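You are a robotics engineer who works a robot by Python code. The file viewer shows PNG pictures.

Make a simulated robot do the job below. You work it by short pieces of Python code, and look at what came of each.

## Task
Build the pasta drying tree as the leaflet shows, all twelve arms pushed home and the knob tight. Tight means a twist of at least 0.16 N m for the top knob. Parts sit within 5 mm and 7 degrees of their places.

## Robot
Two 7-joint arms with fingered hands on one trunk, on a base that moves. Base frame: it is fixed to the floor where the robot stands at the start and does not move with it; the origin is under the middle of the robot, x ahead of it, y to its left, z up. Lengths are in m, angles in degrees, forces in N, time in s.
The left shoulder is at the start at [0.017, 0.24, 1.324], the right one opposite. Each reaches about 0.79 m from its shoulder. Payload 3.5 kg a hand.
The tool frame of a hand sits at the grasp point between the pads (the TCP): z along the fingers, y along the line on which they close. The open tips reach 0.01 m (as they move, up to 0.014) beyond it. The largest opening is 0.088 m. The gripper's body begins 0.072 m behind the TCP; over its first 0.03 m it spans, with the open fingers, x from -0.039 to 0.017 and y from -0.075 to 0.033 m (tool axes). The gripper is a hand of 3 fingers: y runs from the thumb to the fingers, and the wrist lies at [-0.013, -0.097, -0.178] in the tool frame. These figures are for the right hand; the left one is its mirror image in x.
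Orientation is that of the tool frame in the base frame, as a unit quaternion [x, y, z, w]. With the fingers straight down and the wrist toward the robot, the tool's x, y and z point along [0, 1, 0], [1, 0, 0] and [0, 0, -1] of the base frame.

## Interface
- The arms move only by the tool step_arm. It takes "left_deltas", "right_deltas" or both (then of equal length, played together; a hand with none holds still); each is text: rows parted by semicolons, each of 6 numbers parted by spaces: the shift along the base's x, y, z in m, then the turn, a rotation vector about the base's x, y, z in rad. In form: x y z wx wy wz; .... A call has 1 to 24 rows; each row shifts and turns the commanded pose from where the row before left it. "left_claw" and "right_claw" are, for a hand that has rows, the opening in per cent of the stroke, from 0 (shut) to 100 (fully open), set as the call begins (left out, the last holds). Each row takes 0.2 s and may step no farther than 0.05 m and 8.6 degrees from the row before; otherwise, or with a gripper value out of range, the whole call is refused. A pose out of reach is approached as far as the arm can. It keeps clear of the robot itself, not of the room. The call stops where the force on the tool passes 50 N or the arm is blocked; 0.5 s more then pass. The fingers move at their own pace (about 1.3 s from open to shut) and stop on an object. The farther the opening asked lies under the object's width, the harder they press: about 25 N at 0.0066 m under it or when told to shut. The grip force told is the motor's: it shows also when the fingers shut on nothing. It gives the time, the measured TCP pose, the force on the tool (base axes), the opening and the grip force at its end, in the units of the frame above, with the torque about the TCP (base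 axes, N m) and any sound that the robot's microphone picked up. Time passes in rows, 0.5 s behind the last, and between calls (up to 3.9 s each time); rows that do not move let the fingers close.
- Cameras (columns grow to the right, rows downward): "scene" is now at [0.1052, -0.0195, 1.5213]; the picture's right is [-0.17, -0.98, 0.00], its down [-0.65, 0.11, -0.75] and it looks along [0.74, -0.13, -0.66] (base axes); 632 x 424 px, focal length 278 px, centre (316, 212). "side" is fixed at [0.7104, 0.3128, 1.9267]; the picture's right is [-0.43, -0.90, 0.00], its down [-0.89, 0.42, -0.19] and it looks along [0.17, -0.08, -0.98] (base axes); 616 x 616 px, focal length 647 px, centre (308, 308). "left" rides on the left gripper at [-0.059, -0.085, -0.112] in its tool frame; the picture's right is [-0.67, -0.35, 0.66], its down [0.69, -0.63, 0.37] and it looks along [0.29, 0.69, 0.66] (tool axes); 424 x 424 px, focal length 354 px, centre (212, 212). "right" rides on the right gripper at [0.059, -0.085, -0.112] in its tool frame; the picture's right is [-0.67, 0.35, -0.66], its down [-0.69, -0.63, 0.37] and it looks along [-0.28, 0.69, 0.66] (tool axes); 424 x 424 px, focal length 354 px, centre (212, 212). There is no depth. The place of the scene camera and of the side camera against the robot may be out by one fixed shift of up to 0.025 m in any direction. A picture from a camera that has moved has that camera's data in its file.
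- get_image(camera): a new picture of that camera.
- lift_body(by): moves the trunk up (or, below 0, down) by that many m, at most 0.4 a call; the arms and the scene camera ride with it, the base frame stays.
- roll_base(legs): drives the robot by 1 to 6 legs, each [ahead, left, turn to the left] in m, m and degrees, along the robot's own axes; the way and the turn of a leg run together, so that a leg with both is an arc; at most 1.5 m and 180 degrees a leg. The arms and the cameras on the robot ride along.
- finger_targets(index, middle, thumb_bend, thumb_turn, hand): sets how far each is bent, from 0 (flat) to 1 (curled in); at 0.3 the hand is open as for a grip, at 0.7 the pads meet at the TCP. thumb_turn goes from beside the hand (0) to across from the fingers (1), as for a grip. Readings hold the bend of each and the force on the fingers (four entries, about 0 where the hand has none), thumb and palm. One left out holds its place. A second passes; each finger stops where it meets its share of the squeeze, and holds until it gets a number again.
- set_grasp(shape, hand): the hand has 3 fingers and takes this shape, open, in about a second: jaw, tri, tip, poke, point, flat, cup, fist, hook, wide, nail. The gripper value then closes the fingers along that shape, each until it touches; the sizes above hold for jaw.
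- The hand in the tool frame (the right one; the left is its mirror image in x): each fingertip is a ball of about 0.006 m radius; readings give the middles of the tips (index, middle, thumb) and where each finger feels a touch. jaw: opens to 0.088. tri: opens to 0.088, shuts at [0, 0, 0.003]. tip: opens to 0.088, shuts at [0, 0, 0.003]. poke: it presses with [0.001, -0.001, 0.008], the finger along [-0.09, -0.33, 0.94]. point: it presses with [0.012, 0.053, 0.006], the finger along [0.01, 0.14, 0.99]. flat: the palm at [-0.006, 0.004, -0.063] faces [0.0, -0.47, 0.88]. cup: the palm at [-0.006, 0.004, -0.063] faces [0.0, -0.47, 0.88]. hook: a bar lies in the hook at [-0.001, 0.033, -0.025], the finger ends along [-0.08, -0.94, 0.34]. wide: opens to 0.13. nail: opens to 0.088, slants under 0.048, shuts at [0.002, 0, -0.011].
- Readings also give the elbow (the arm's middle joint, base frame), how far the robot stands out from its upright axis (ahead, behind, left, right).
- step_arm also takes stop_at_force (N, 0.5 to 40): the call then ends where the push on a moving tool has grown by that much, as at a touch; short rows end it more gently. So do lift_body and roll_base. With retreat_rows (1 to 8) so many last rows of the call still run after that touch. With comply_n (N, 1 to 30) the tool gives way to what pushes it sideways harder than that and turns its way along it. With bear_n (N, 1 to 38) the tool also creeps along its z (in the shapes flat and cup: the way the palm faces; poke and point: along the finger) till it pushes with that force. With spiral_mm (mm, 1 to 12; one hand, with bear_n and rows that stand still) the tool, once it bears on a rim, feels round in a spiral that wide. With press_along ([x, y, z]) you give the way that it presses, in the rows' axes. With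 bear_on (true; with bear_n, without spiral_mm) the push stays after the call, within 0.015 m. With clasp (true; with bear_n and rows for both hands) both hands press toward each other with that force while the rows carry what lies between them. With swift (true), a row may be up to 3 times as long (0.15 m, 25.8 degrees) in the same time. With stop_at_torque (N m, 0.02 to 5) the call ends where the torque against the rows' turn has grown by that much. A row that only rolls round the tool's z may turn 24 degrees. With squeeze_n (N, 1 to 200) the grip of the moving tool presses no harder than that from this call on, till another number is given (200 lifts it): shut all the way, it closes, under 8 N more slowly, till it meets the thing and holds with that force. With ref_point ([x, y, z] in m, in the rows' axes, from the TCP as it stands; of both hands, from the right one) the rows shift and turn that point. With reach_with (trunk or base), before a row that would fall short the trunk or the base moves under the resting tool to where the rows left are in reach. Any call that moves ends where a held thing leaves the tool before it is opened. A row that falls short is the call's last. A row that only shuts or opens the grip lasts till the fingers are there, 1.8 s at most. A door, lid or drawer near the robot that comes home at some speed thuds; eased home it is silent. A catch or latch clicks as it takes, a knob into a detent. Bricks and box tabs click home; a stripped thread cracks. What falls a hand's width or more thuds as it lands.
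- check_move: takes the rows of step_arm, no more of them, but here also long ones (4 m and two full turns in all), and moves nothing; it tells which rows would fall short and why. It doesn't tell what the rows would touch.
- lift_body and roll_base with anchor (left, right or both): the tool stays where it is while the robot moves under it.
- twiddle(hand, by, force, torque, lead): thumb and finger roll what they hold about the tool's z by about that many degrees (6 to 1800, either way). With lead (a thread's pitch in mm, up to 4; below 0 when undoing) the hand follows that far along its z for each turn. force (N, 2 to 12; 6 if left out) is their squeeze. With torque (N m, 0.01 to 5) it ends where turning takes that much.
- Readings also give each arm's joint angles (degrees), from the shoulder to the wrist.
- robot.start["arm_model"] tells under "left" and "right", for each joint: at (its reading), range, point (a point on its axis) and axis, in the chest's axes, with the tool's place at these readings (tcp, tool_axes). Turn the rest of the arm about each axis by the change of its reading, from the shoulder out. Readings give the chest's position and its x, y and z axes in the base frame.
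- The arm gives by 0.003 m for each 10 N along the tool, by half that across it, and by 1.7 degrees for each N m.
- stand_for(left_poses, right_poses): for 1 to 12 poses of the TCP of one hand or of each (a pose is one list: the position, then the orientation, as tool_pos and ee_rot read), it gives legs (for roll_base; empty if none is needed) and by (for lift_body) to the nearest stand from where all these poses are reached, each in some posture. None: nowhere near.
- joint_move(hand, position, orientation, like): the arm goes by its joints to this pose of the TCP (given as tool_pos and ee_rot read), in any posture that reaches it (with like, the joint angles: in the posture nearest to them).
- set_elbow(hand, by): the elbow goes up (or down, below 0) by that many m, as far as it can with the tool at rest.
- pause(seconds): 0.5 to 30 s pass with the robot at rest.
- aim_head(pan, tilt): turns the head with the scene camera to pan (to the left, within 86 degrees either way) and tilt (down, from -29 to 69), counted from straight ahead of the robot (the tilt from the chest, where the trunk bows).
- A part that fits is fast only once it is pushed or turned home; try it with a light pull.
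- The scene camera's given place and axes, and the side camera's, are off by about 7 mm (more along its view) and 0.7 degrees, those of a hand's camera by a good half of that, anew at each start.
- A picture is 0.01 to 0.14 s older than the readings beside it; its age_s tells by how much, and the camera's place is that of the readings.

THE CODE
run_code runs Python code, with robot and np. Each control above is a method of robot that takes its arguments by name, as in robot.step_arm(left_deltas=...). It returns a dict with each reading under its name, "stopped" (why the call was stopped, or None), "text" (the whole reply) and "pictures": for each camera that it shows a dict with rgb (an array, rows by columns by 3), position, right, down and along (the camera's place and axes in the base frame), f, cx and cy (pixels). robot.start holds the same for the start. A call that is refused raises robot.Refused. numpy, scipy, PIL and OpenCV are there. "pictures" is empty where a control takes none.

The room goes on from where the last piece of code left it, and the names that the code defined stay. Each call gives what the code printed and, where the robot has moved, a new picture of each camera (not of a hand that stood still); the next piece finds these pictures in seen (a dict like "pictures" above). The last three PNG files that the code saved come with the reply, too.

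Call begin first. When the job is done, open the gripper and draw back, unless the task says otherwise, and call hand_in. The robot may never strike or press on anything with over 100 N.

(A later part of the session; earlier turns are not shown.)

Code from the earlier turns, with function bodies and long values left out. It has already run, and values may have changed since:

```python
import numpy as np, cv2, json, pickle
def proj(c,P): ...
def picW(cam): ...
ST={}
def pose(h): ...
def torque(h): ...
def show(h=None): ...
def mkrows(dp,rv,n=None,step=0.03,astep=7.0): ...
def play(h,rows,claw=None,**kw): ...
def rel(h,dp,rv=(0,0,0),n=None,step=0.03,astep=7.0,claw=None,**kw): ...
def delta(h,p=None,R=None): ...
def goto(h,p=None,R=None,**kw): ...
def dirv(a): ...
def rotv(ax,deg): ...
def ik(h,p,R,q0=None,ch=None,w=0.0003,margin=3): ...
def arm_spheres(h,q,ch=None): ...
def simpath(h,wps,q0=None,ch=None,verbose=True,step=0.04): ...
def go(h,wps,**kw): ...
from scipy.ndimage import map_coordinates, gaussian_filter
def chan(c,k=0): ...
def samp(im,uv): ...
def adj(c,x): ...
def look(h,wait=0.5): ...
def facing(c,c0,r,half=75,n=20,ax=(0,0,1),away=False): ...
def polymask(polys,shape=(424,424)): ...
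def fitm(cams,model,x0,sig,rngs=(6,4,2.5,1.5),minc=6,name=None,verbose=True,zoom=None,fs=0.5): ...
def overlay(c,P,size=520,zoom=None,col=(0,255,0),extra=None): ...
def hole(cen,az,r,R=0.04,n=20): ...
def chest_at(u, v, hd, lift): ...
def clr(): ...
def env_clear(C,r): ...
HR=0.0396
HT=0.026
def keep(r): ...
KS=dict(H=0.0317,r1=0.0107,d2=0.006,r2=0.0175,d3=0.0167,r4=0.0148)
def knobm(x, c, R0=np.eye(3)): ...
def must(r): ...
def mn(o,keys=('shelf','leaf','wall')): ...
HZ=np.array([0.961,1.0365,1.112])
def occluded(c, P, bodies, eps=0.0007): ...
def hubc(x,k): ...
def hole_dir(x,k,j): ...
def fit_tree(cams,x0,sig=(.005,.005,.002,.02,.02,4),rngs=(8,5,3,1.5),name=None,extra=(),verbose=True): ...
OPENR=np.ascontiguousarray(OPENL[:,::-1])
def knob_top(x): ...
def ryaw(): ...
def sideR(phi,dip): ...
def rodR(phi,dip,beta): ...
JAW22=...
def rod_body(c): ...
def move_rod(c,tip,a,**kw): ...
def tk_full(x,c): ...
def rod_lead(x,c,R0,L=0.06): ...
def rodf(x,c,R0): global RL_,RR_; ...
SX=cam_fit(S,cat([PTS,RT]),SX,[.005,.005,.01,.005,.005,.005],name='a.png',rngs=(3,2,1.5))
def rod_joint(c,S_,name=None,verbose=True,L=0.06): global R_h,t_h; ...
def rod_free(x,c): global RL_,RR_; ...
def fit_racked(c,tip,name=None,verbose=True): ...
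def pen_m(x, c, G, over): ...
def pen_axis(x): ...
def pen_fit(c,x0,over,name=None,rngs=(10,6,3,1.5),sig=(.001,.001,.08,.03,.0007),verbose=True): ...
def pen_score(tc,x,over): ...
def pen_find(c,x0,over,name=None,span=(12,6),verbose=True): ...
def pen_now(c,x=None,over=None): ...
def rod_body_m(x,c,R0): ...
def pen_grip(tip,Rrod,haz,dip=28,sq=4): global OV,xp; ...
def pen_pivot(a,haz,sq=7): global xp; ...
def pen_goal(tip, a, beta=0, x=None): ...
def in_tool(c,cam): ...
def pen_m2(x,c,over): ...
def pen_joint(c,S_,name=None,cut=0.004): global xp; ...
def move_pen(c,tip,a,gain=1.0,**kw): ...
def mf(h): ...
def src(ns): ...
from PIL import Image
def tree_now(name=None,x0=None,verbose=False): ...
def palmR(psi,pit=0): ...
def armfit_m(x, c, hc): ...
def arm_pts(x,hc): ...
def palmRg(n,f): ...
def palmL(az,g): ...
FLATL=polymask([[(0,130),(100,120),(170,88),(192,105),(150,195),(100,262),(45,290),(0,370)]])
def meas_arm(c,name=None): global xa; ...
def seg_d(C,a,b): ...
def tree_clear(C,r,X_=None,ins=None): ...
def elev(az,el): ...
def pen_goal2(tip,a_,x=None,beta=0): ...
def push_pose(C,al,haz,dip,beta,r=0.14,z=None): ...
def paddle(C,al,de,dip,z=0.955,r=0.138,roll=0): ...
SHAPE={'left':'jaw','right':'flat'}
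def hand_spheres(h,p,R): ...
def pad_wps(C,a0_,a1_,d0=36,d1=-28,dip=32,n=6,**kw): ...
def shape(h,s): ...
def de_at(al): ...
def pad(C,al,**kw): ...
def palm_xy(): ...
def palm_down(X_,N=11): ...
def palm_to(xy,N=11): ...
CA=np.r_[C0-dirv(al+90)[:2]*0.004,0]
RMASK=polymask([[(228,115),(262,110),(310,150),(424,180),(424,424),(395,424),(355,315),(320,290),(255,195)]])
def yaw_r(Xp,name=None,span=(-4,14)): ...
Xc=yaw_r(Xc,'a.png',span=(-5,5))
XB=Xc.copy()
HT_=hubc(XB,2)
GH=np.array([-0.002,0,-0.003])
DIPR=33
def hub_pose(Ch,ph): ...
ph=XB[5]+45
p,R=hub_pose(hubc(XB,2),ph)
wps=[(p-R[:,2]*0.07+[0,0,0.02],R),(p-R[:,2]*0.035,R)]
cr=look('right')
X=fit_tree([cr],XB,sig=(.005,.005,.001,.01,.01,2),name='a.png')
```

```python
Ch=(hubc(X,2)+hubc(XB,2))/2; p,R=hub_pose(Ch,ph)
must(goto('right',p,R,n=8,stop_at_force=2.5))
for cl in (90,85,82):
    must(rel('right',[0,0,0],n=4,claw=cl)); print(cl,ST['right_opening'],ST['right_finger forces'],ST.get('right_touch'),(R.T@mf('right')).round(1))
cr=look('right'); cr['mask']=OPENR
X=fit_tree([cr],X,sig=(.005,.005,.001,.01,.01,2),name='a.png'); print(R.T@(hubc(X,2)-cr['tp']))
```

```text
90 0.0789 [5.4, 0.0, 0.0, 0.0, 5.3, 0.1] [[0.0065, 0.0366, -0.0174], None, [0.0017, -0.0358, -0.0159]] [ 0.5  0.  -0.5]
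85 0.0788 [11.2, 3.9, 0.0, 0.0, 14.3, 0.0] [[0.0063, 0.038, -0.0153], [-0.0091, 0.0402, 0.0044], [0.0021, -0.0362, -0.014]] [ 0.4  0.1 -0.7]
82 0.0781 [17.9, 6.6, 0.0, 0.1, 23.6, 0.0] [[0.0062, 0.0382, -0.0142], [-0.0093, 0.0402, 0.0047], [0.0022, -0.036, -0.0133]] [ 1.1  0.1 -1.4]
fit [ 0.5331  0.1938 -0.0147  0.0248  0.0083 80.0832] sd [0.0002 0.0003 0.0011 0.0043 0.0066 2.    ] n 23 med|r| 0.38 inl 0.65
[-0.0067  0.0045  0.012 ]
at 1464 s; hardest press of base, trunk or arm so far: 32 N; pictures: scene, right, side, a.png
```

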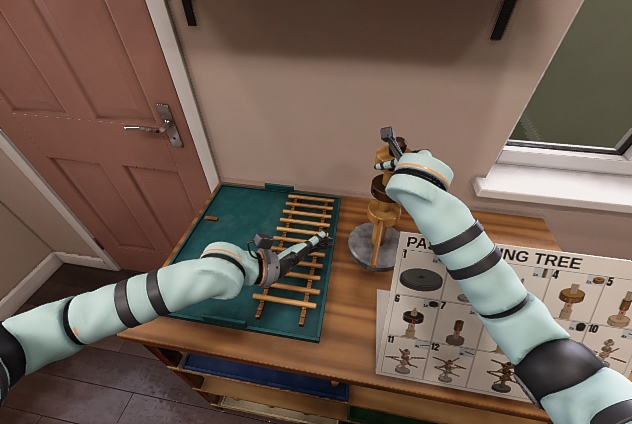

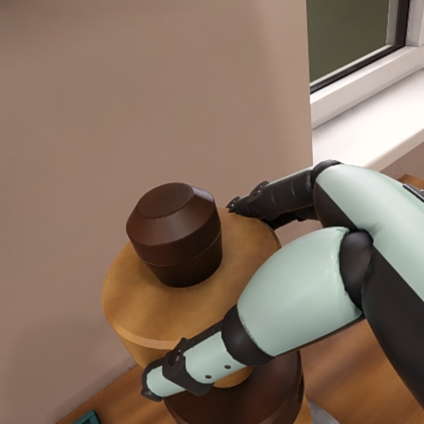

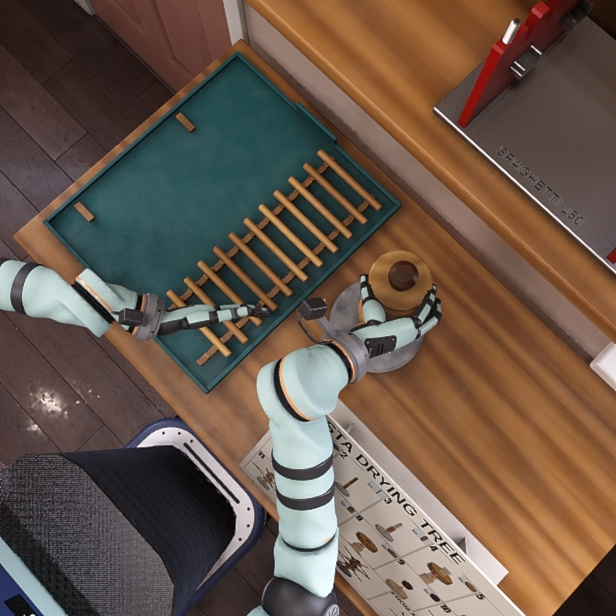

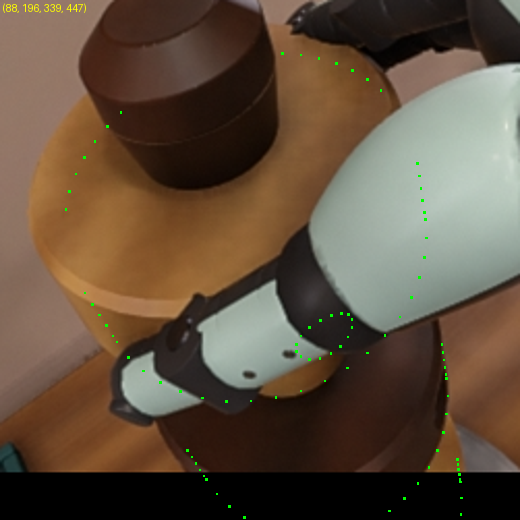

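```python
src(['tk_model','tk_full','knob_m'])
must(rel('right',[0,0,0],n=4,claw=100))
GH=np.array([-0.002,0,-0.013]); p,R=hub_pose(Ch,ph)
must(goto('right',p,R,n=5,stop_at_force=2.5)); print(ST['right_finger forces'],(R.T@mf('right')).round(1))
for cl in (90,85,82):
    must(rel('right',[0,0,0],n=4,claw=cl)); print(cl,ST['right_opening'],ST['right_finger forces'],ST.get('right_touch'),(R.T@mf('right')).round(1))
cr=look('right'); Image.fromarray(cr['rgb']).resize((848,848),Image.LANCZOS).save('a.png')
```

```text
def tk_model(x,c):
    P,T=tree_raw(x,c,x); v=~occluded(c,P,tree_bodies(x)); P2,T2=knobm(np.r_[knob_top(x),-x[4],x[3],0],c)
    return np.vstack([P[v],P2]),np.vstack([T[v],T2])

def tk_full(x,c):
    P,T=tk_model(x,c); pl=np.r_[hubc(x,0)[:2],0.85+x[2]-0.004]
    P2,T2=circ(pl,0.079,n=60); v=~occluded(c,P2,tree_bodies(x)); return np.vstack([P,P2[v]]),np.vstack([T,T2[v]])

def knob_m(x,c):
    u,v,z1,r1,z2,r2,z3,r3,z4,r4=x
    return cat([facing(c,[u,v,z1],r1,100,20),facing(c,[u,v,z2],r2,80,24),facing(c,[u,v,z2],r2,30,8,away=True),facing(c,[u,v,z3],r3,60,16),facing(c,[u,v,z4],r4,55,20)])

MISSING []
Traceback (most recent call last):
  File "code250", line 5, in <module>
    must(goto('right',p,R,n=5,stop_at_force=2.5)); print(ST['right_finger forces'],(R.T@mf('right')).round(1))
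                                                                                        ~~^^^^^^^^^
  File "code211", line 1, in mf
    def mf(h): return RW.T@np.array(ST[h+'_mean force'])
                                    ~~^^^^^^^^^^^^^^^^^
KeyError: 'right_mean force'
at 1471 s; hardest press of base, trunk or arm so far: 32 N; pictures: scene, right, side
```

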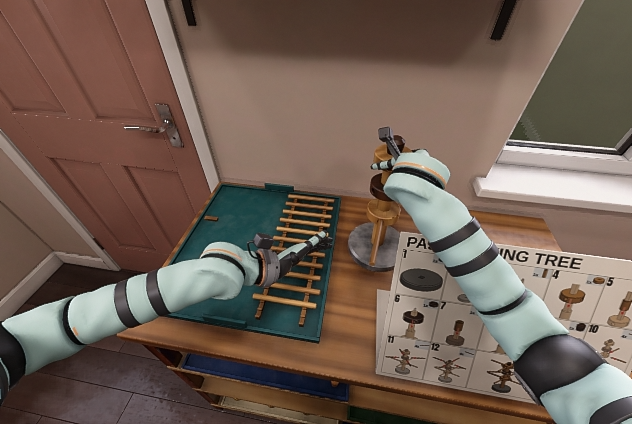

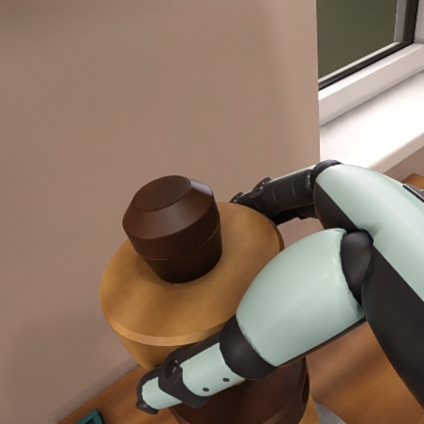

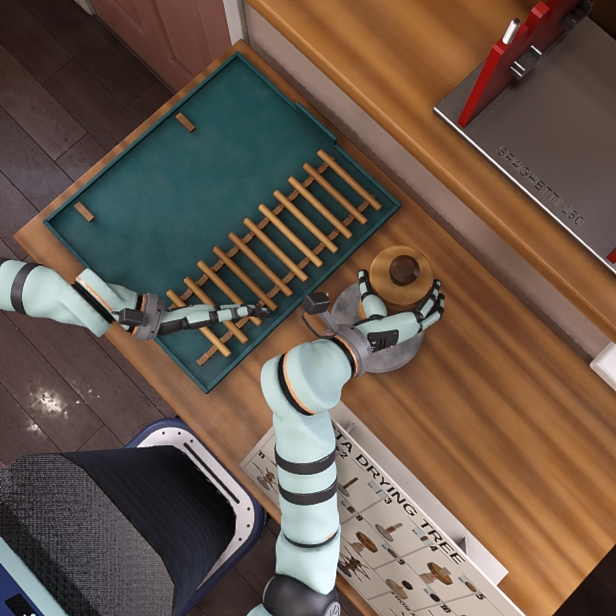

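```python
GH=np.array([-0.003,0,0.003]); p,R=hub_pose(Ch,ph)
must(goto('right',p,R,n=6))
GRM=polymask([[(130,400),(140,372),(215,330),(236,300),(250,262),(280,245),(275,222),(226,205),(250,178),(330,155),(424,180),(424,424),(395,420),(362,322),(330,345),(270,368),(205,408),(150,420)]])
def hub_in_hand(name=None,x0=None):
    cr=look('right',0); cr['mask']=GRM
    g=cr['tp']+cr['tR']@GH
    def md(x,c):
        h=np.r_[x[:2],HZ[2]+XB[2]]; z=np.array([0,0,1.])
        P,T=facing(c,h+z*(HT/2-0.0008),HR-0.0008,110,30,z,away=True); P2,T2=knobm(np.r_[h[:2],knob_top(XB)[2],0,0,0],c)
        v=~occluded(c,P,[(h+z*0.013,h+z*0.04,0.018)])
        return np.vstack([P[v],P2]),np.vstack([T[v],T2])
    x=fitm([cr],md,g[:2] if x0 is None else x0,[.01,.01],rngs=(16,10,5,2),name=name,verbose=False)
    return x,(cr['tR'].T@(np.r_[x,HZ[2]+XB[2]]-cr['tp']))
keep(robot.pause(seconds=0.5)); print(hub_in_hand('a.png'),Ch)
for cl in (90,85,82):
    must(rel('right',[0,0,0],n=4,claw=cl)); print(cl,ST['right_opening'],ST['right_finger forces'],ST.get('right_touch'),(R.T@mf('right')).round(1))
print(hub_in_hand('b.png'))
```

```text
(array([0.5284, 0.2047]), array([-0.0037,  0.0023,  0.0004])) [0.5322 0.2043 1.11  ]
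90 0.0772 [6.8, 0.0, 0.0, 0.0, 6.5, 0.0] [[0.0061, 0.0341, -0.0133], None, [0.001, -0.043, -0.0008]] [-0.7  0.1  0.9]
85 0.076 [5.2, 0.1, 0.0, 0.1, 5.1, 0.0] [[0.0064, 0.0349, -0.0119], None, [-0.0012, -0.0404, 0.0004]] [ 0.   0.1 -0.1]
82 0.0748 [8.8, 1.1, 0.0, 0.1, 9.8, 0.0] [[0.0054, 0.0351, -0.0109], [-0.0068, 0.0365, 0.0029], [-0.001, -0.0425, 0.0]] [-0.1  0.1 -0.2]
(array([0.5342, 0.2039]), array([-0.0014, -0.002 ,  0.0036]))
at 1480 s; hardest press of base, trunk or arm so far: 32 N; pictures: scene, right, side, a.png, b.png
```

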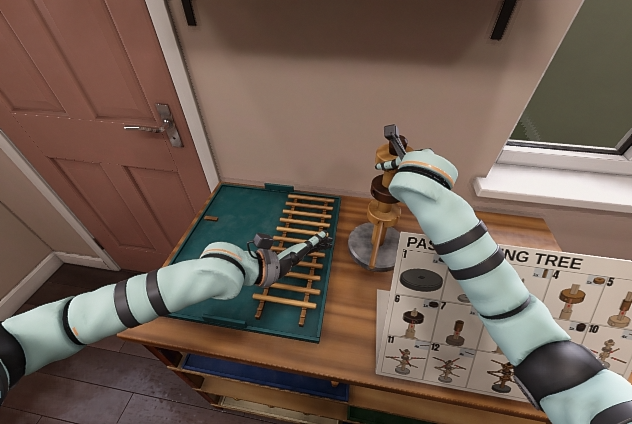

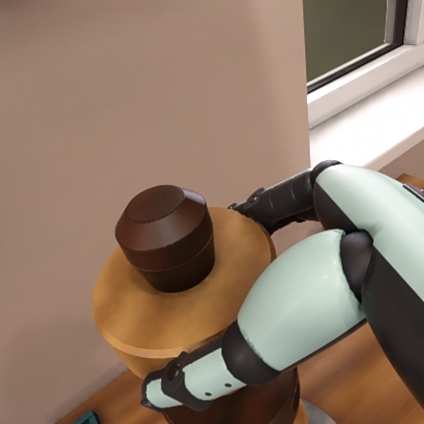

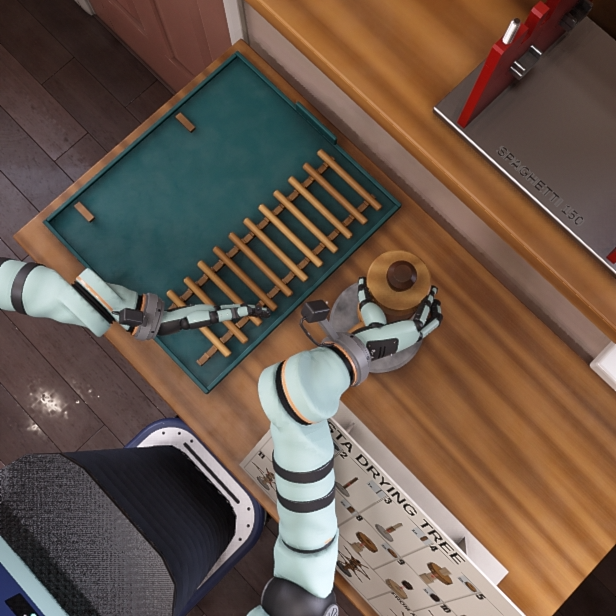

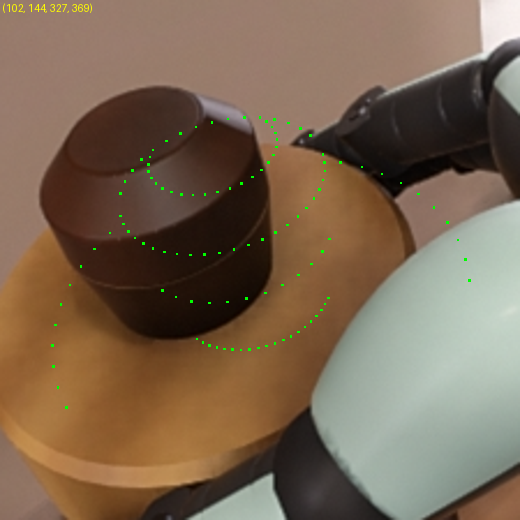

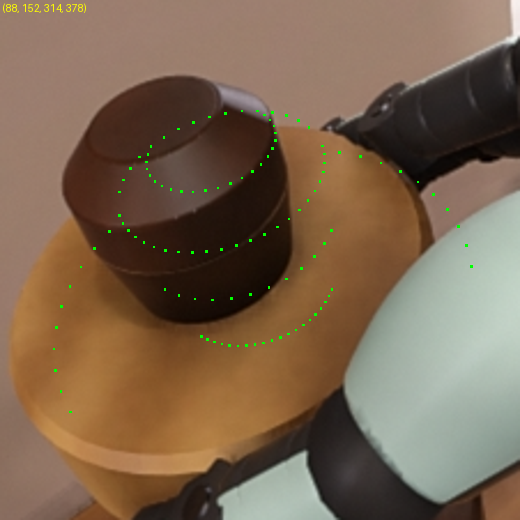

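```python
src(['score','pen_score'])
def gscore(c,P,T):
    if 'sm' not in c: c['sm']=[gaussian_filter(chan(c,k),0.9) for k in range(3)]
    uv=proj(c,P); t=proj(c,P+T*1e-4)-uv; t/=np.linalg.norm(t,axis=1)[:,None]+1e-12; n=np.c_[-t[:,1],t[:,0]]
    H_,W_=c['rgb'].shape[:2]; ok=(uv[:,0]>3)&(uv[:,0]<W_-4)&(uv[:,1]>3)&(uv[:,1]<H_-4)
    if c.get('mask') is not None: ok&=~c['mask'][np.clip(uv[:,1].astype(int),0,H_-1),np.clip(uv[:,0].astype(int),0,W_-1)].astype(bool)
    if ok.sum()<5: return 0
    g=sum((samp(im,uv[ok]+n[ok]*1.3)-samp(im,uv[ok]-n[ok]*1.3))**2 for im in c['sm'])**0.5
    return np.sqrt(g).sum()/len(P)
def hubknob_m(x,c):
    h=np.r_[x[:2],HZ[2]+XB[2]]; z=np.array([0,0,1.])
    P,T=facing(c,h+z*(HT/2-0.0008),HR-0.0008,110,30,z,away=True); P2,T2=knobm(np.r_[h[:2],knob_top(XB)[2],0,0,0],c)
    v=~occluded(c,P,[(h+z*0.013,h+z*0.04,0.018)])
    return np.vstack([P[v],P2]),np.vstack([T[v],T2])
def hub_in_hand(name=None,x0=None,span=0.016):
    cr=look('right',0); cr['mask']=GRM
    g=(cr['tp']+cr['tR']@GH)[:2] if x0 is None else np.asarray(x0)[:2]
    P,T=hubknob_m(g,cr); best=(-1,None)
    for dx in np.arange(-span,span+1e-6,0.001):
        for dy in np.arange(-span,span+1e-6,0.001):
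            s=gscore(cr,P+[dx,dy,0],T)
            if s>best[0]: best=(s,g+[dx,dy])
    x=fitm([cr],hubknob_m,best[1],[.01,.01],rngs=(4,3,2),name=name,verbose=False)
    return x,(cr['tR'].T@(np.r_[x,HZ[2]+XB[2]]-cr['tp']))
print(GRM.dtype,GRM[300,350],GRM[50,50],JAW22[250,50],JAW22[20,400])
print(hub_in_hand('a.png'))
must(rel('right',[0,0,0],n=4,claw=100)); keep(robot.pause(seconds=0.8))
print(hub_in_hand('b.png'),Ch)
```

```text
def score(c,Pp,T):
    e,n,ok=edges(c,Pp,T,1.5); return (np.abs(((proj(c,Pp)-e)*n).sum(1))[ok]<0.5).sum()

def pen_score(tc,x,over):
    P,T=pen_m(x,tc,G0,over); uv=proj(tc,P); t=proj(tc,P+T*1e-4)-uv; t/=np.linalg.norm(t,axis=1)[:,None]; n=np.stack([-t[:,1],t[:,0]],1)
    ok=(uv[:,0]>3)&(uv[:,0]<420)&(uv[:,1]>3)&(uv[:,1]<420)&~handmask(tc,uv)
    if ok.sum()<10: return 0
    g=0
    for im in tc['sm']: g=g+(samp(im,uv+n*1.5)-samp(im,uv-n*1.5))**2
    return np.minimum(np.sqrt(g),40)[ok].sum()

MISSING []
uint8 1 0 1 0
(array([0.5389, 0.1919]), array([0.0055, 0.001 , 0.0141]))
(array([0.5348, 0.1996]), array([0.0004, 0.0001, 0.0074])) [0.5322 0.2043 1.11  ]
at 1483 s; hardest press of base, trunk or arm so far: 32 N; pictures: scene, right, side, a.png, b.png
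```

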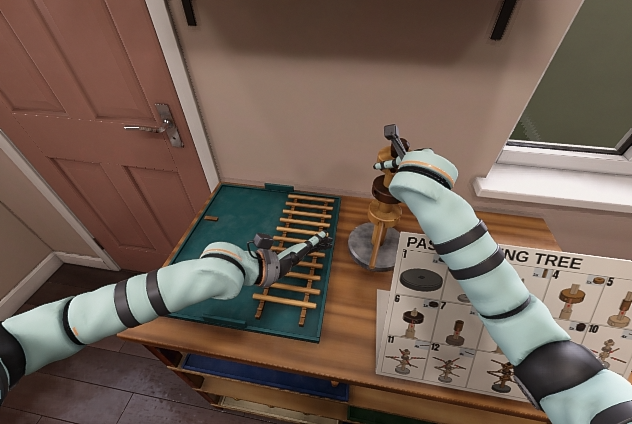

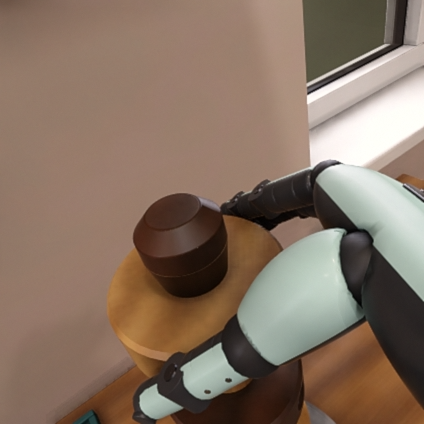

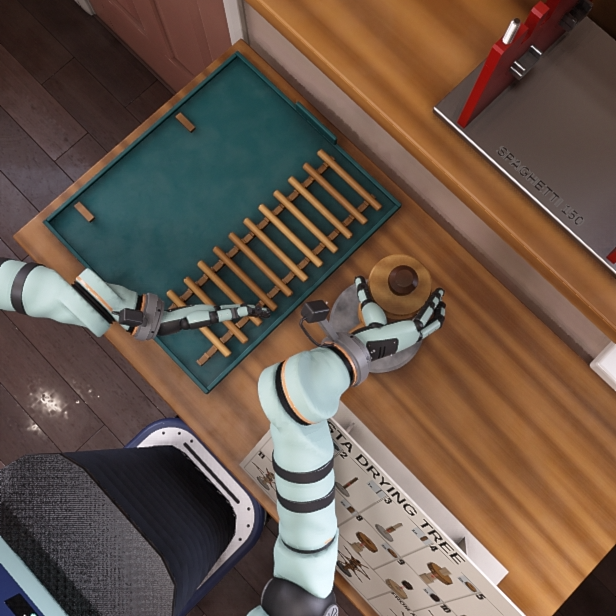

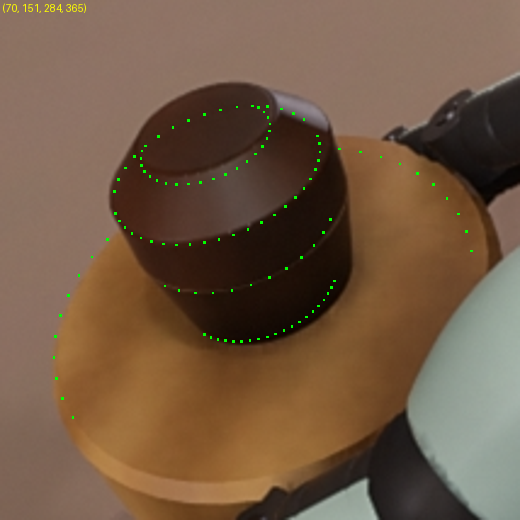

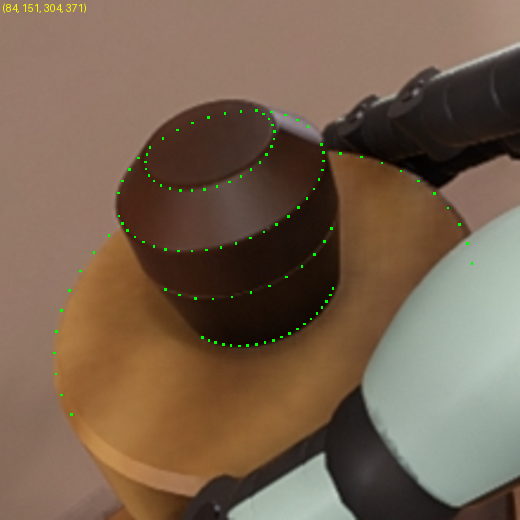

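```python
must(rel('right',-R[:,2]*0.02+[0,0,0.003],n=5))
DIPR=24; GH=np.array([-0.0045,0,0.0]); p,R=hub_pose(Ch,ph)
must(goto('right',p-R[:,2]*0.018,R,n=4,stop_at_force=2.5)); clr()
x,t=hub_in_hand('a.png',x0=Ch); print(x,t); Ch=np.r_[x,Ch[2]]; p,R=hub_pose(Ch,ph)
must(goto('right',p,R,n=6,stop_at_force=2.5)); print(ST['right_finger forces'],hub_in_hand(x0=Ch))
for cl in (88,83):
    must(rel('right',[0,0,0],n=4,claw=cl)); print(cl,ST['right_opening'],ST['right_finger forces'],ST.get('right_touch'),(R.T@mf('right')).round(1))
print(hub_in_hand('b.png'))
```

```text
left {'counter': 0.135, 'wall': 0.363, 'shelf': 0.363, 'leaf': 0.13, 'tray': 0.101, 'post': 0.096} elbow [1.03 0.68 1.08]
right {'counter': 0.173, 'wall': 0.212, 'shelf': 0.198, 'leaf': 0.041, 'tray': 0.269, 'post': -0.012} elbow [0.32 0.58 1.05]
[0.5338 0.1968] [-0.0021  0.0033  0.0237]
[2.0, 0.1, 0.0, 0.0, 1.6, 0.0] (array([0.5382, 0.1922]), array([-0.0006, -0.0009,  0.0067]))
88 0.0783 [7.9, 2.5, 0.1, 0.1, 10.5, 0.0] [[0.0068, 0.0365, -0.0098], [-0.0094, 0.0378, 0.0053], [0.0009, -0.0388, 0.0001]] [ 1.  -0.1 -0.6]
83 0.0763 [5.7, 2.0, 0.1, 0.0, 7.8, 0.0] [[0.0056, 0.0375, 0.0034], [-0.0093, 0.037, 0.0047], [0.0007, -0.0395, 0.0007]] [ 0.4 -0.1 -0.2]
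(array([0.5422, 0.1851]), array([ 0.0029, -0.0001,  0.0142]))
at 1490 s; hardest press of base, trunk or arm so far: 32 N; pictures: scene, right, side, a.png, b.png
```

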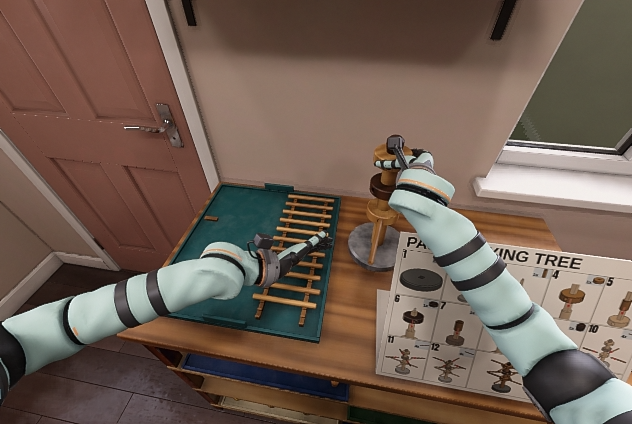

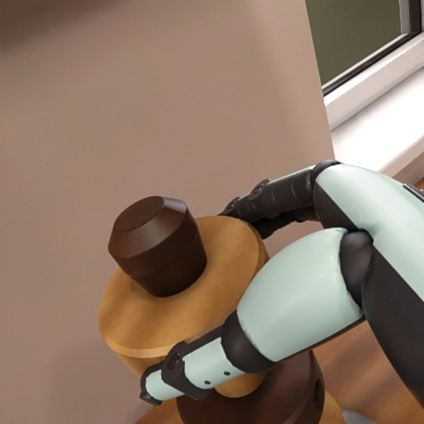

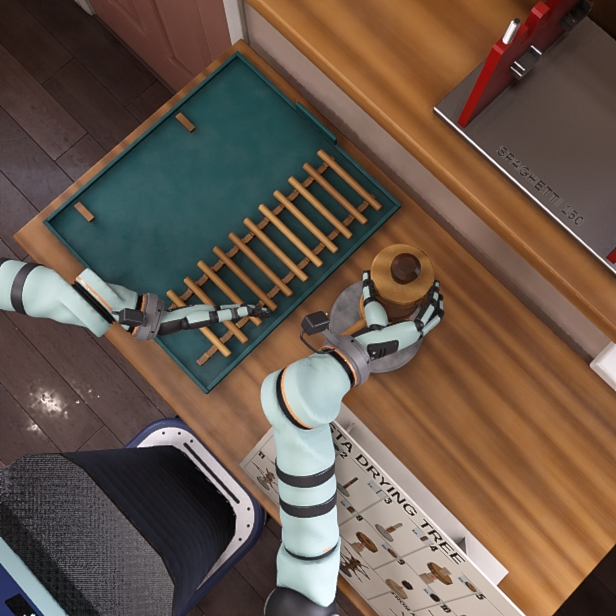

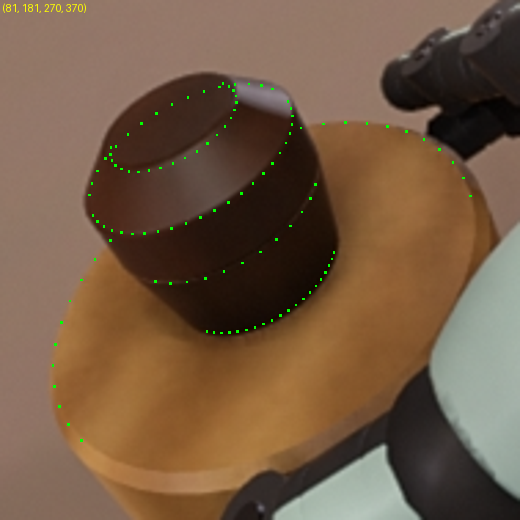

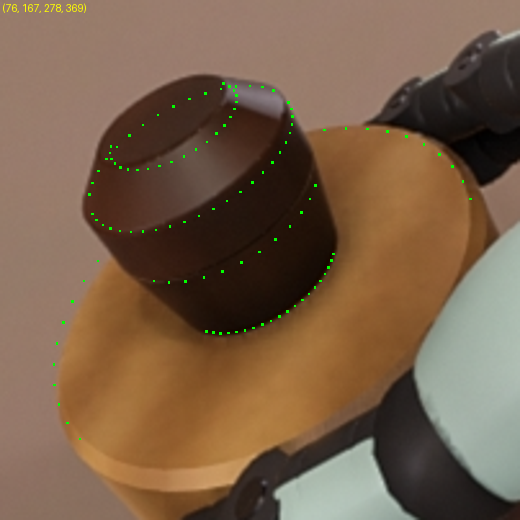

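```python
must(rel('right',-R[:,2]*0.008,n=5,claw=100)); must(rel('right',-R[:,2]*0.03+[0,0,0.02],n=5,stop_at_force=2.5)); keep(robot.pause(seconds=1))
c=look('left',0); c['mask']=FLATL; cr=look('right',0); cr['mask']=GRM; S=adj(picW('side'),SX)
X=fit_tree([c,cr],XB,sig=(.005,.005,.001,.01,.01,2),name='a.png',extra=[(hubc(XB,0),hubc(XB,0)+dirv(84)*0.165,0.009)]); print(hub_in_hand(x0=hubc(X,2),span=0.006),hubc(X,2))
X2=fit_tree([c],XB,sig=(.005,.005,.001,.01,.01,2),extra=[(hubc(XB,0),hubc(XB,0)+dirv(84)*0.165,0.009)])
def arm_m2(x,c,hc):
    return armfit_m([x[0],x[1],x[2],0,0],c,hc)
S['far']=True
xa=fitm([c,S],lambda x,c: arm_m2(x,c,hubc(X,0)),[np.radians(84),-0.04,0.165],[.05,.03,.005],rngs=(8,5,3,1.5),name='b.png'); print(np.degrees(xa[:2]),xa[2])
```

```text
fit [ 0.5312  0.2031 -0.0028  0.0059 -0.0095 78.333 ] sd [0.0002 0.0003 0.0002 0.0017 0.0024 0.3749] n 138 med|r| 0.31 inl 0.77
(array([0.5337, 0.1977]), array([-0.0214, -0.0001,  0.0459])) [0.5316 0.2024 1.1092]
fit [ 0.5309  0.2029 -0.0029  0.0053 -0.0088 78.0887] sd [0.0005 0.0006 0.0003 0.0024 0.0032 0.4213] n 119 med|r| 0.32 inl 0.87
fit [ 1.3967 -0.0178  0.1689] sd [0.0021 0.004  0.0004] n 103 med|r| 0.44 inl 0.78
[80.0229 -1.0177] 0.16893165653248002
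at 1494 s; hardest press of base, trunk or arm so far: 32 N; pictures: scene, right, side, a.png, b.png
```

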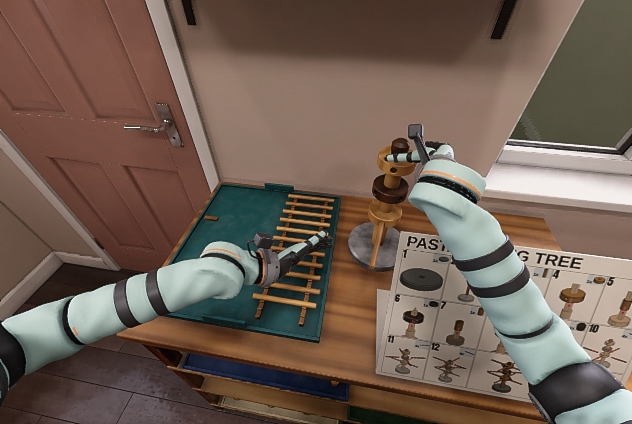

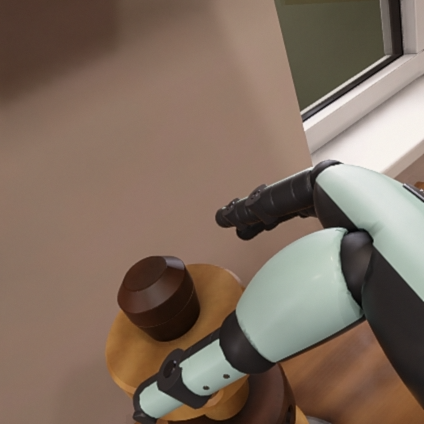

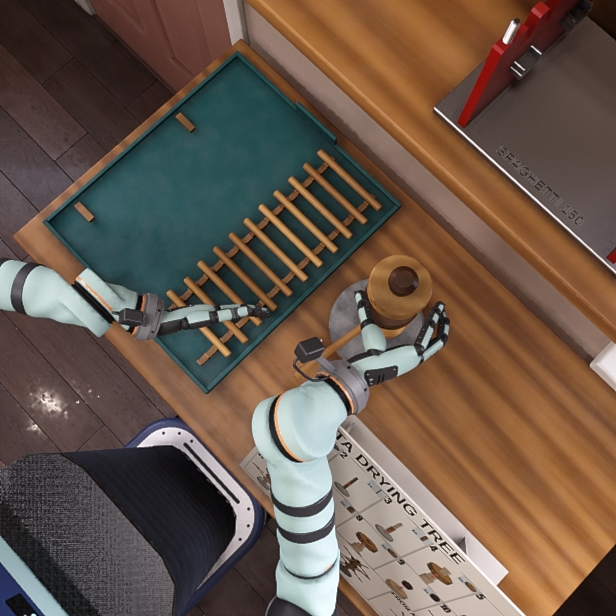

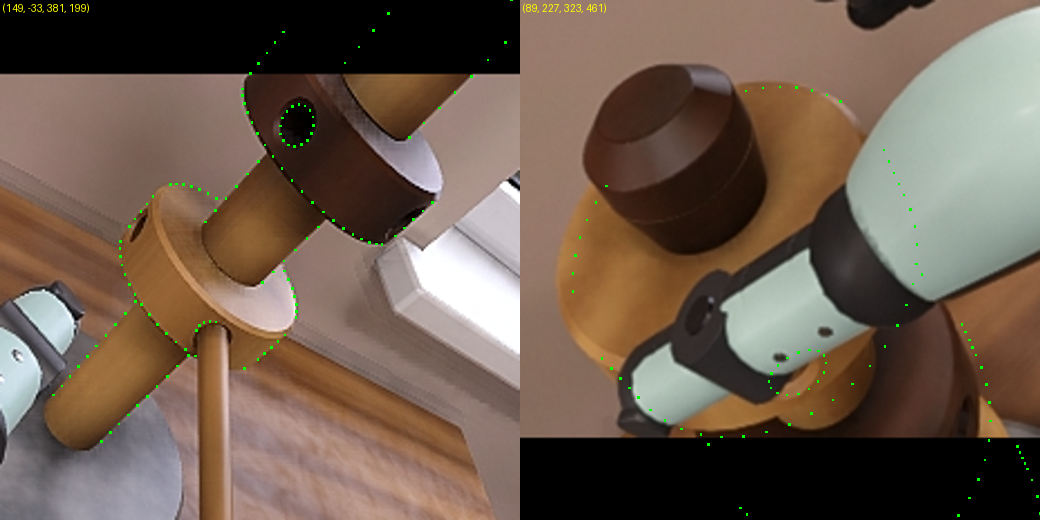

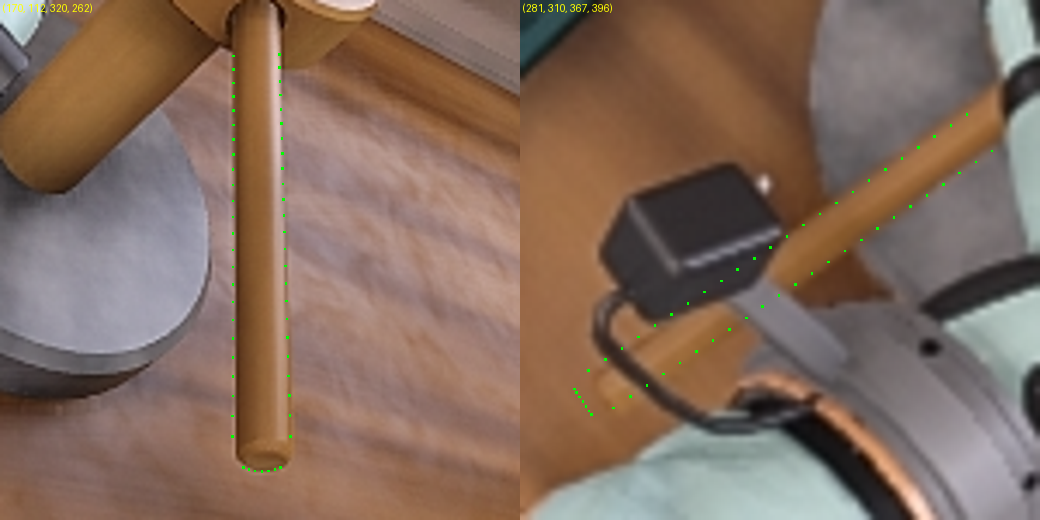

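```python
XB=X2.copy(); XB[3:5]=0
SHAPE['left']='jaw'
CLW=70; QT=np.array([0,-(0.006+0.044*CLW/100)+0.0125,-0.010])
def thumb_pose(C,al,z,r=0.138,dip=55):
    haz=np.interp(al,[-25,65,85],[14,48,48]); beta=np.interp(al,[-25,30,65,85],[5,0,-8,-20])
    R=rodR(haz,dip,beta); p=np.r_[np.asarray(C)[:2]+dirv(al)[:2]*r,z]; return p-R@QT,R
for lift in (-0.04,-0.12):
    ch=chest_at(0.5785,0.827,-89.5,lift)
    for dip in (45,55):
        print(lift,dip)
        wps=[thumb_pose(np.interp(al,[-25,80],[0.55,0.531])*np.array([1,0])+[0,0.2],al,0.954,dip=dip) for al in (86,65,40,15,-10,-28)]
        q=np.array([45,36,-78,88,148,69,-38.])
        for p,R in wps:
            o=ik('left',p,R,q0=q,ch=ch); q=o[0]; C,r=arm_spheres('left',q,ch); t=R@np.array([0,0.1,1.]); 
            print('  ',np.round(q),np.round(o[1:],3),'leaf',mn(env_clear(C,r),keys=('leaf',)),'hub %.3f'%tree_clear(C,r)[1].min())
GK=np.array([0,0,-0.022])
def cage_pose(K,ph=168,dip=20):
    R=sideR(ph,dip); return np.r_[np.asarray(K)[:2],HZ[2]+XB[2]+0.013+0.0265]-R@GK,R
p,R=cage_pose(XB); print((p+R@np.array([0,-0.016,0.002]))[2]-(HZ[2]+XB[2]+0.013),(p+R@np.array([-0.009,0.016,0.003]))[2]-(HZ[2]+XB[2]+0.013))
simpath('right',[(p+dirv(168)*0.06+[0,0,0.02],R),(p,R),cage_pose([0.55,0.21])])
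```

```text
-0.04 45
   [ 45.  18. -56.  94. 161.  92. -67.] [0.    0.047] leaf 0.0 hub 0.054
   [ 44.  25. -59.  98. 153.  93. -69.] [0.    0.003] leaf 0.031 hub 0.080
   [ 37.  28. -47.  95. 161.  74. -83.] [0.    0.059] leaf 0.085 hub 0.091
   [  34.  -20.   24.   82.  161.   60. -167.] [0.    1.053] leaf 0.134 hub 0.092
   [  49.  -14.   32.   61.  161.   54. -169.] [0.002 8.73 ] leaf 0.165 hub 0.082
   [  64.   -7.   43.   33.  161.   41. -169.] [ 0.003 11.96 ] leaf 0.169 hub 0.062
-0.04 55
   [ 45.  13. -49.  90. 161. 101. -85.] [0.    0.053] leaf -0.005 hub 0.054
   [ 44.  20. -53.  95. 154. 103. -86.] [0.    0.003] leaf 0.016 hub 0.080
   [ 40.  25. -45.  93. 161.  86. -97.] [0.    0.021] leaf 0.071 hub 0.091
   [  33.    3.   -9.   80.  161.   70. -139.] [0.    0.119] leaf 0.122 hub 0.093
   [  48.  -10.   24.   59.  161.   58. -169.] [0.001 2.812] leaf 0.162 hub 0.077
   [  64.   -5.   35.   31.  161.   43. -169.] [0.002 6.144] leaf 0.17 hub 0.057
-0.12 45
   [ 55.  22. -54. 106. 161. 110. -73.] [0.    0.042] leaf 0.0 hub 0.054
   [ 56.  30. -58. 111. 155. 110. -76.] [0.    0.003] leaf 0.031 hub 0.080
   [ 44.  31. -41. 109. 161.  91. -93.] [0.    0.049] leaf 0.085 hub 0.091
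   [  35.   -2.    1.   96.  161.   79. -148.] [0.    0.155] leaf 0.135 hub 0.093
   [  50.  -10.   22.   78.  161.   73. -169.] [0.001 5.354] leaf 0.169 hub 0.089
   [  60.   -9.   28.   61.  161.   65. -169.] [ 0.002 10.032] leaf 0.167 hub 0.068
-0.12 55
   [ 56.  18. -49. 102. 161. 119. -89.] [0.    0.048] leaf -0.005 hub 0.054
   [ 57.  27. -53. 107. 155. 121. -91.] [0.    0.003] leaf 0.016 hub 0.080
   [  49.   30.  -42.  106.  161.  103. -104.] [0.    0.022] leaf 0.071 hub 0.091
   [  41.   13.  -15.   94.  161.   89. -137.] [0.    0.063] leaf 0.122 hub 0.093
   [  50.   -4.   14.   75.  161.   77. -169.] [0.    0.456] leaf 0.165 hub 0.084
   [  60.   -5.   20.   59.  161.   68. -169.] [0.001 5.269] leaf 0.172 hub 0.060
0.018291516560184018 0.009492262829785103
   [0.492 0.211 1.161] [ 46.  38. -26.  91.  70. -44.  86.] err 0.000 0.0 {'counter': 0.188, 'wall': 0.183, 'shelf': 0.162, 'leaf': 0.054, 'tray': 0.306, 'post': 0.008} elbow [0.2  0.57 1.12]
   [0.551 0.199 1.141] [ 49.  28. -28.  85.  60. -43.  88.] err 0.000 0.0 {'counter': 0.223, 'wall': 0.171, 'shelf': 0.169, 'leaf': 0.033, 'tray': 0.286, 'post': -0.008} elbow [0.25 0.56 1.1 ]
   [0.57  0.206 1.141] [ 49.  26. -28.  86.  56. -45.  92.] err 0.000 0.0 {'counter': 0.217, 'wall': 0.178, 'shelf': 0.173, 'leaf': 0.033, 'tray': 0.281, 'post': -0.011} elbow [0.26 0.56 1.1 ]
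at 1494 s; hardest press of base, trunk or arm so far: 32 N; pictures: none, as the robot has not moved
```

```python
print(ST['left_joint angles'],[ (j['range']) for j in robot.start['arm_model']['left']['joints']] if 'joints' in robot.start['arm_model']['left'] else robot.start['arm_model']['left'].keys(),KS)
def thumb_pose(C,al,z,r=0.138,dip=50):
    haz=np.interp(al,[-25,65,85],[12,42,45]); beta=np.interp(al,[-25,30,65,85],[-10,-10,-15,-30])
    R=rodR(haz,dip,beta); p=np.r_[np.asarray(C)[:2]+dirv(al)[:2]*r,z]; return p-R@QT,R
for lift in (-0.04,-0.12):
    ch=chest_at(0.5785,0.827,-89.5,lift)
    for dip in (50,):
      for z in (0.954,1.105):
        print(lift,dip,z)
        q=np.array([45,46,-60,104,0,-70,60.])
        for al in (86,65,40,15,-10,-28):
            p,R=thumb_pose(np.interp(al,[-25,80],[0.55,0.531])*np.array([1,0])+[0,0.2],al,z,dip=dip)
            o=ik('left',p,R,q0=q,ch=ch); q=o[0]; C,r=arm_spheres('left',q,ch); t=R@np.array([0,0.1,1.]); e=env_clear(C,r)
            print('  ',al,np.round(q),np.round(o[1:],3),'leaf',e['leaf'],'shelf',e['shelf'],'hub %.3f'%tree_clear(C,r)[1].min(),'tilt %.0f'%np.degrees(np.arctan2(t@dirv(al-90),-t[2])))
```

```text
[25.2, 50.0, -45.6, 117.1, 58.2, -29.9, 109.2] dict_keys(['at', 'range', 'point', 'axis', 'slides', 'tcp', 'tool_axes']) {'H': 0.0317, 'r1': 0.0107, 'd2': 0.006, 'r2': 0.0175, 'd3': 0.0167, 'r4': 0.0148}
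-0.04 50 0.954
   86 [ 27.  -9. -19.  90.  27. -97. 125.] [0.    0.039] leaf 0.019 shelf 0.317 hub 0.055 tilt -42
   65 [ 25.   0. -23.  96.  21. -91. 119.] [0.    0.007] leaf 0.04 shelf 0.326 hub 0.073 tilt -24
   40 [ 30.  10. -20.  91.  31. -81. 105.] [0.    0.012] leaf 0.098 shelf 0.315 hub 0.093 tilt -9
   15 [ 38.  16. -19.  76.  43. -69.  86.] [0.    0.017] leaf 0.153 shelf 0.286 hub 0.094 tilt 6
   -10 [ 53.  14. -16.  46.  56. -57.  59.] [0.    0.036] leaf 0.2 shelf 0.262 hub 0.095 tilt 19
   -28 [ 70.   9. -14.  11.  66. -39.  31.] [0.007 5.185] leaf 0.207 shelf 0.26 hub 0.085 tilt 27
-0.04 50 1.105
   86 [  41.  -20.   -6.  101.   37. -132.  135.] [0.    0.077] leaf 0.025 shelf 0.196 hub 0.055 tilt -42
   65 [  39.   -9.  -12.  107.   35. -126.  125.] [0.    0.009] leaf 0.055 shelf 0.208 hub 0.073 tilt -24
   40 [  41.    2.   -6.  102.   44. -116.  111.] [0.   0.01] leaf 0.117 shelf 0.188 hub 0.093 tilt -9
   15 [  48.    9.   -2.   88.   50. -102.   93.] [0.    0.011] leaf 0.174 shelf 0.158 hub 0.094 tilt 6
   -10 [ 60.  12.  -0.  62.  54. -88.  73.] [0.    0.016] leaf 0.222 shelf 0.118 hub 0.095 tilt 19
   -28 [ 74.  12.   1.  33.  56. -73.  54.] [0.    0.043] leaf 0.249 shelf 0.105 hub 0.093 tilt 27
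-0.12 50 0.954
   86 [  32.  -20.  -10.  102.   27. -117.  125.] [0.    0.055] leaf 0.019 shelf 0.317 hub 0.055 tilt -42
   65 [  31.   -9.  -15.  107.   24. -111.  117.] [0.    0.008] leaf 0.04 shelf 0.326 hub 0.073 tilt -24
   40 [  34.    1.   -9.  103.   35. -104.  104.] [0.   0.01] leaf 0.098 shelf 0.315 hub 0.093 tilt -9
   15 [ 42.   8.  -4.  89.  44. -93.  88.] [0.    0.011] leaf 0.153 shelf 0.286 hub 0.094 tilt 6
   -10 [ 54.  12.  -2.  66.  51. -81.  70.] [0.    0.016] leaf 0.2 shelf 0.262 hub 0.095 tilt 19
   -28 [ 67.  11.  -1.  40.  55. -69.  53.] [0.    0.026] leaf 0.221 shelf 0.255 hub 0.093 tilt 27
-0.12 50 1.105
   86 [  56.  -20.   -2.  105.   60. -161.  159.] [0.001 0.746] leaf 0.025 shelf 0.197 hub 0.054 tilt -42
   65 [  54.   -7.   -8.  111.   60. -155.  149.] [0.    0.014] leaf 0.055 shelf 0.208 hub 0.073 tilt -24
   40 [  55.    5.   -4.  107.   62. -138.  129.] [0.    0.017] leaf 0.117 shelf 0.188 hub 0.093 tilt -9
   15 [  59.   13.   -1.   93.   62. -120.  107.] [0.    0.014] leaf 0.174 shelf 0.158 hub 0.094 tilt 6
   -10 [  68.   15.    1.   70.   62. -103.   85.] [0.    0.013] leaf 0.222 shelf 0.118 hub 0.095 tilt 19
   -28 [ 78.  16.   0.  47.  61. -90.  69.] [0.   0.02] leaf 0.241 shelf 0.105 hub 0.093 tilt 27
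at 1494 s; hardest press of base, trunk or arm so far: 32 N; pictures: none, as the robot has not moved
```

```python
p,R=cage_pose(XB)
must(rel('right',dirv(140)*0.03+[0,0,0.03],n=3))
must(go('right',[(p+dirv(168)*0.06+[0,0,0.015],R)],stop_at_force=3))
keep(robot.lift_body(by=-0.04,anchor='both')); print(ST['chest position'],ST['trunk travel left (down, up)']); clr()
must(go('right',[(p+dirv(168)*0.045+[0,0,0.004],R)],stop_at_force=3)); clr(); show('right')
x,t=hub_in_hand('a.png',x0=hubc(XB,2),span=0.01); print(x,t,hubc(XB,2))
```

```text
[0.6775, 0.7542, 1.2254] [-0.298, 0.157]
left {'counter': 0.151, 'wall': 0.383, 'shelf': 0.362, 'leaf': 0.109, 'tray': 0.117, 'post': 0.115} elbow [1.03 0.66 1.06]
right {'counter': 0.224, 'wall': 0.183, 'shelf': 0.164, 'leaf': 0.049, 'tray': 0.325, 'post': 0.013} elbow [0.18 0.56 1.1 ]
left {'counter': 0.151, 'wall': 0.382, 'shelf': 0.362, 'leaf': 0.109, 'tray': 0.117, 'post': 0.115} elbow [1.04 0.67 1.06]
right {'counter': 0.215, 'wall': 0.18, 'shelf': 0.171, 'leaf': 0.036, 'tray': 0.306, 'post': -0.003} elbow [0.2  0.55 1.1 ]
right p [0.5089 0.2082 1.1458] y [-0.209 -0.978  0.002] z [ 0.919 -0.197 -0.342] F [-0.1 -0.4 -1. ] T [0.02 0.02 0.02] open 0.0867 grip 0.0 q [51.2, 40.2, -28.8, 94.0, 65.8, -45.5, 95.5]
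[0.5383 0.1979] [-0.0235  0.004   0.0411] [0.5309 0.2029 1.1091]
at 1500 s; hardest press of base, trunk or arm so far: 32 N; pictures: scene, right, side, a.png
```

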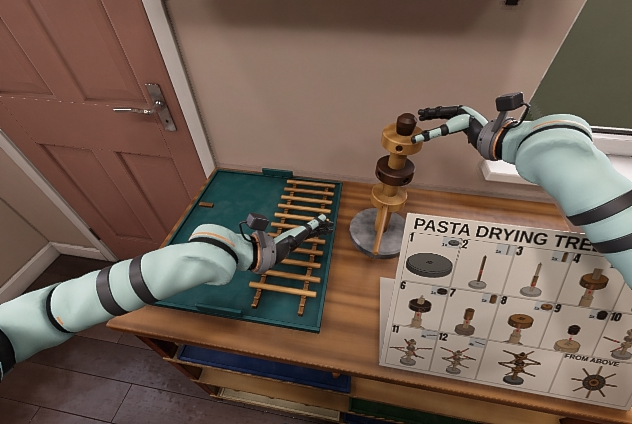

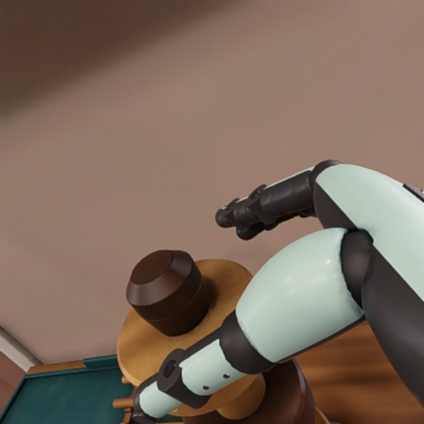

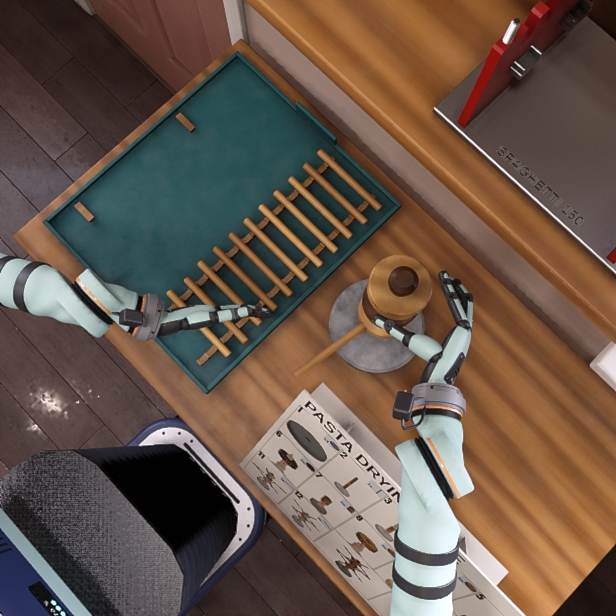

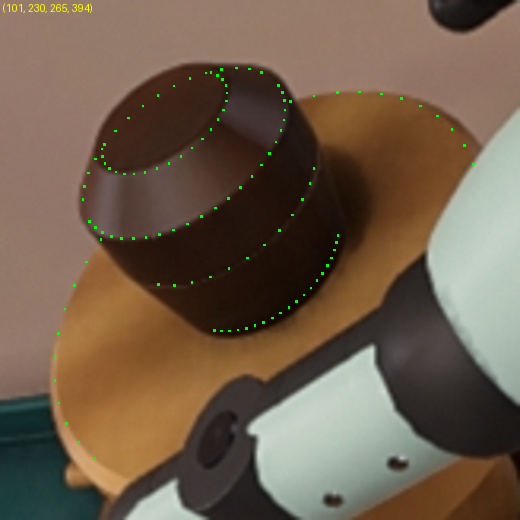

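```python
def hubknob3(x,c):
    h=np.asarray(x[:3]); z=np.array([0,0,1.])
    P,T=facing(c,h+z*(HT/2-0.0008),HR-0.0008,120,36,z,away=True); P2,T2=knobm(np.r_[h+z*(knob_top(XB)[2]-hubc(XB,2)[2]),0,0,0],c)
    v=~occluded(c,P,[(h+z*0.013,h+z*0.04,0.018)])
    return np.vstack([P[v],P2]),np.vstack([T[v],T2])
def hub3(x0,name=None,span=0.01,mask=None):
    cr=look('right',0); cr['mask']=GRM if mask is None else mask
    g=np.asarray(x0,float); P,T=hubknob3(g,cr); best=(-1,None)
    for dx in np.arange(-span,span+1e-6,0.001):
        for dy in np.arange(-span,span+1e-6,0.001):
            s=gscore(cr,P+[dx,dy,0],T)
            if s>best[0]: best=(s,g+[dx,dy,0])
    x=fitm([cr],hubknob3,best[1],[.01,.01,.01],rngs=(5,4,3,2),name=name,verbose=False)
    return x
x=hub3(hubc(XB,2)+[0.003,-0.002,0.003],'a.png'); print(x,x-hubc(XB,2),knob_top(XB)[2]-hubc(XB,2)[2])
S=adj(picW('side'),SX)
pr,Rr=pose('right'); tips=np.array([pr+Rr@np.array(t) for t in ST['right_fingertips']])
P,T=tk_full(XB,S); im=overlay(S,np.vstack([P,tips]),size=1000); im.save('b.png') if hasattr(im,'save') else None
```

```text
[0.5337 0.2034 1.1143] [0.0028 0.0005 0.0052] 0.04519999999999991
at 1500 s; hardest press of base, trunk or arm so far: 32 N; pictures: a.png, b.png
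```

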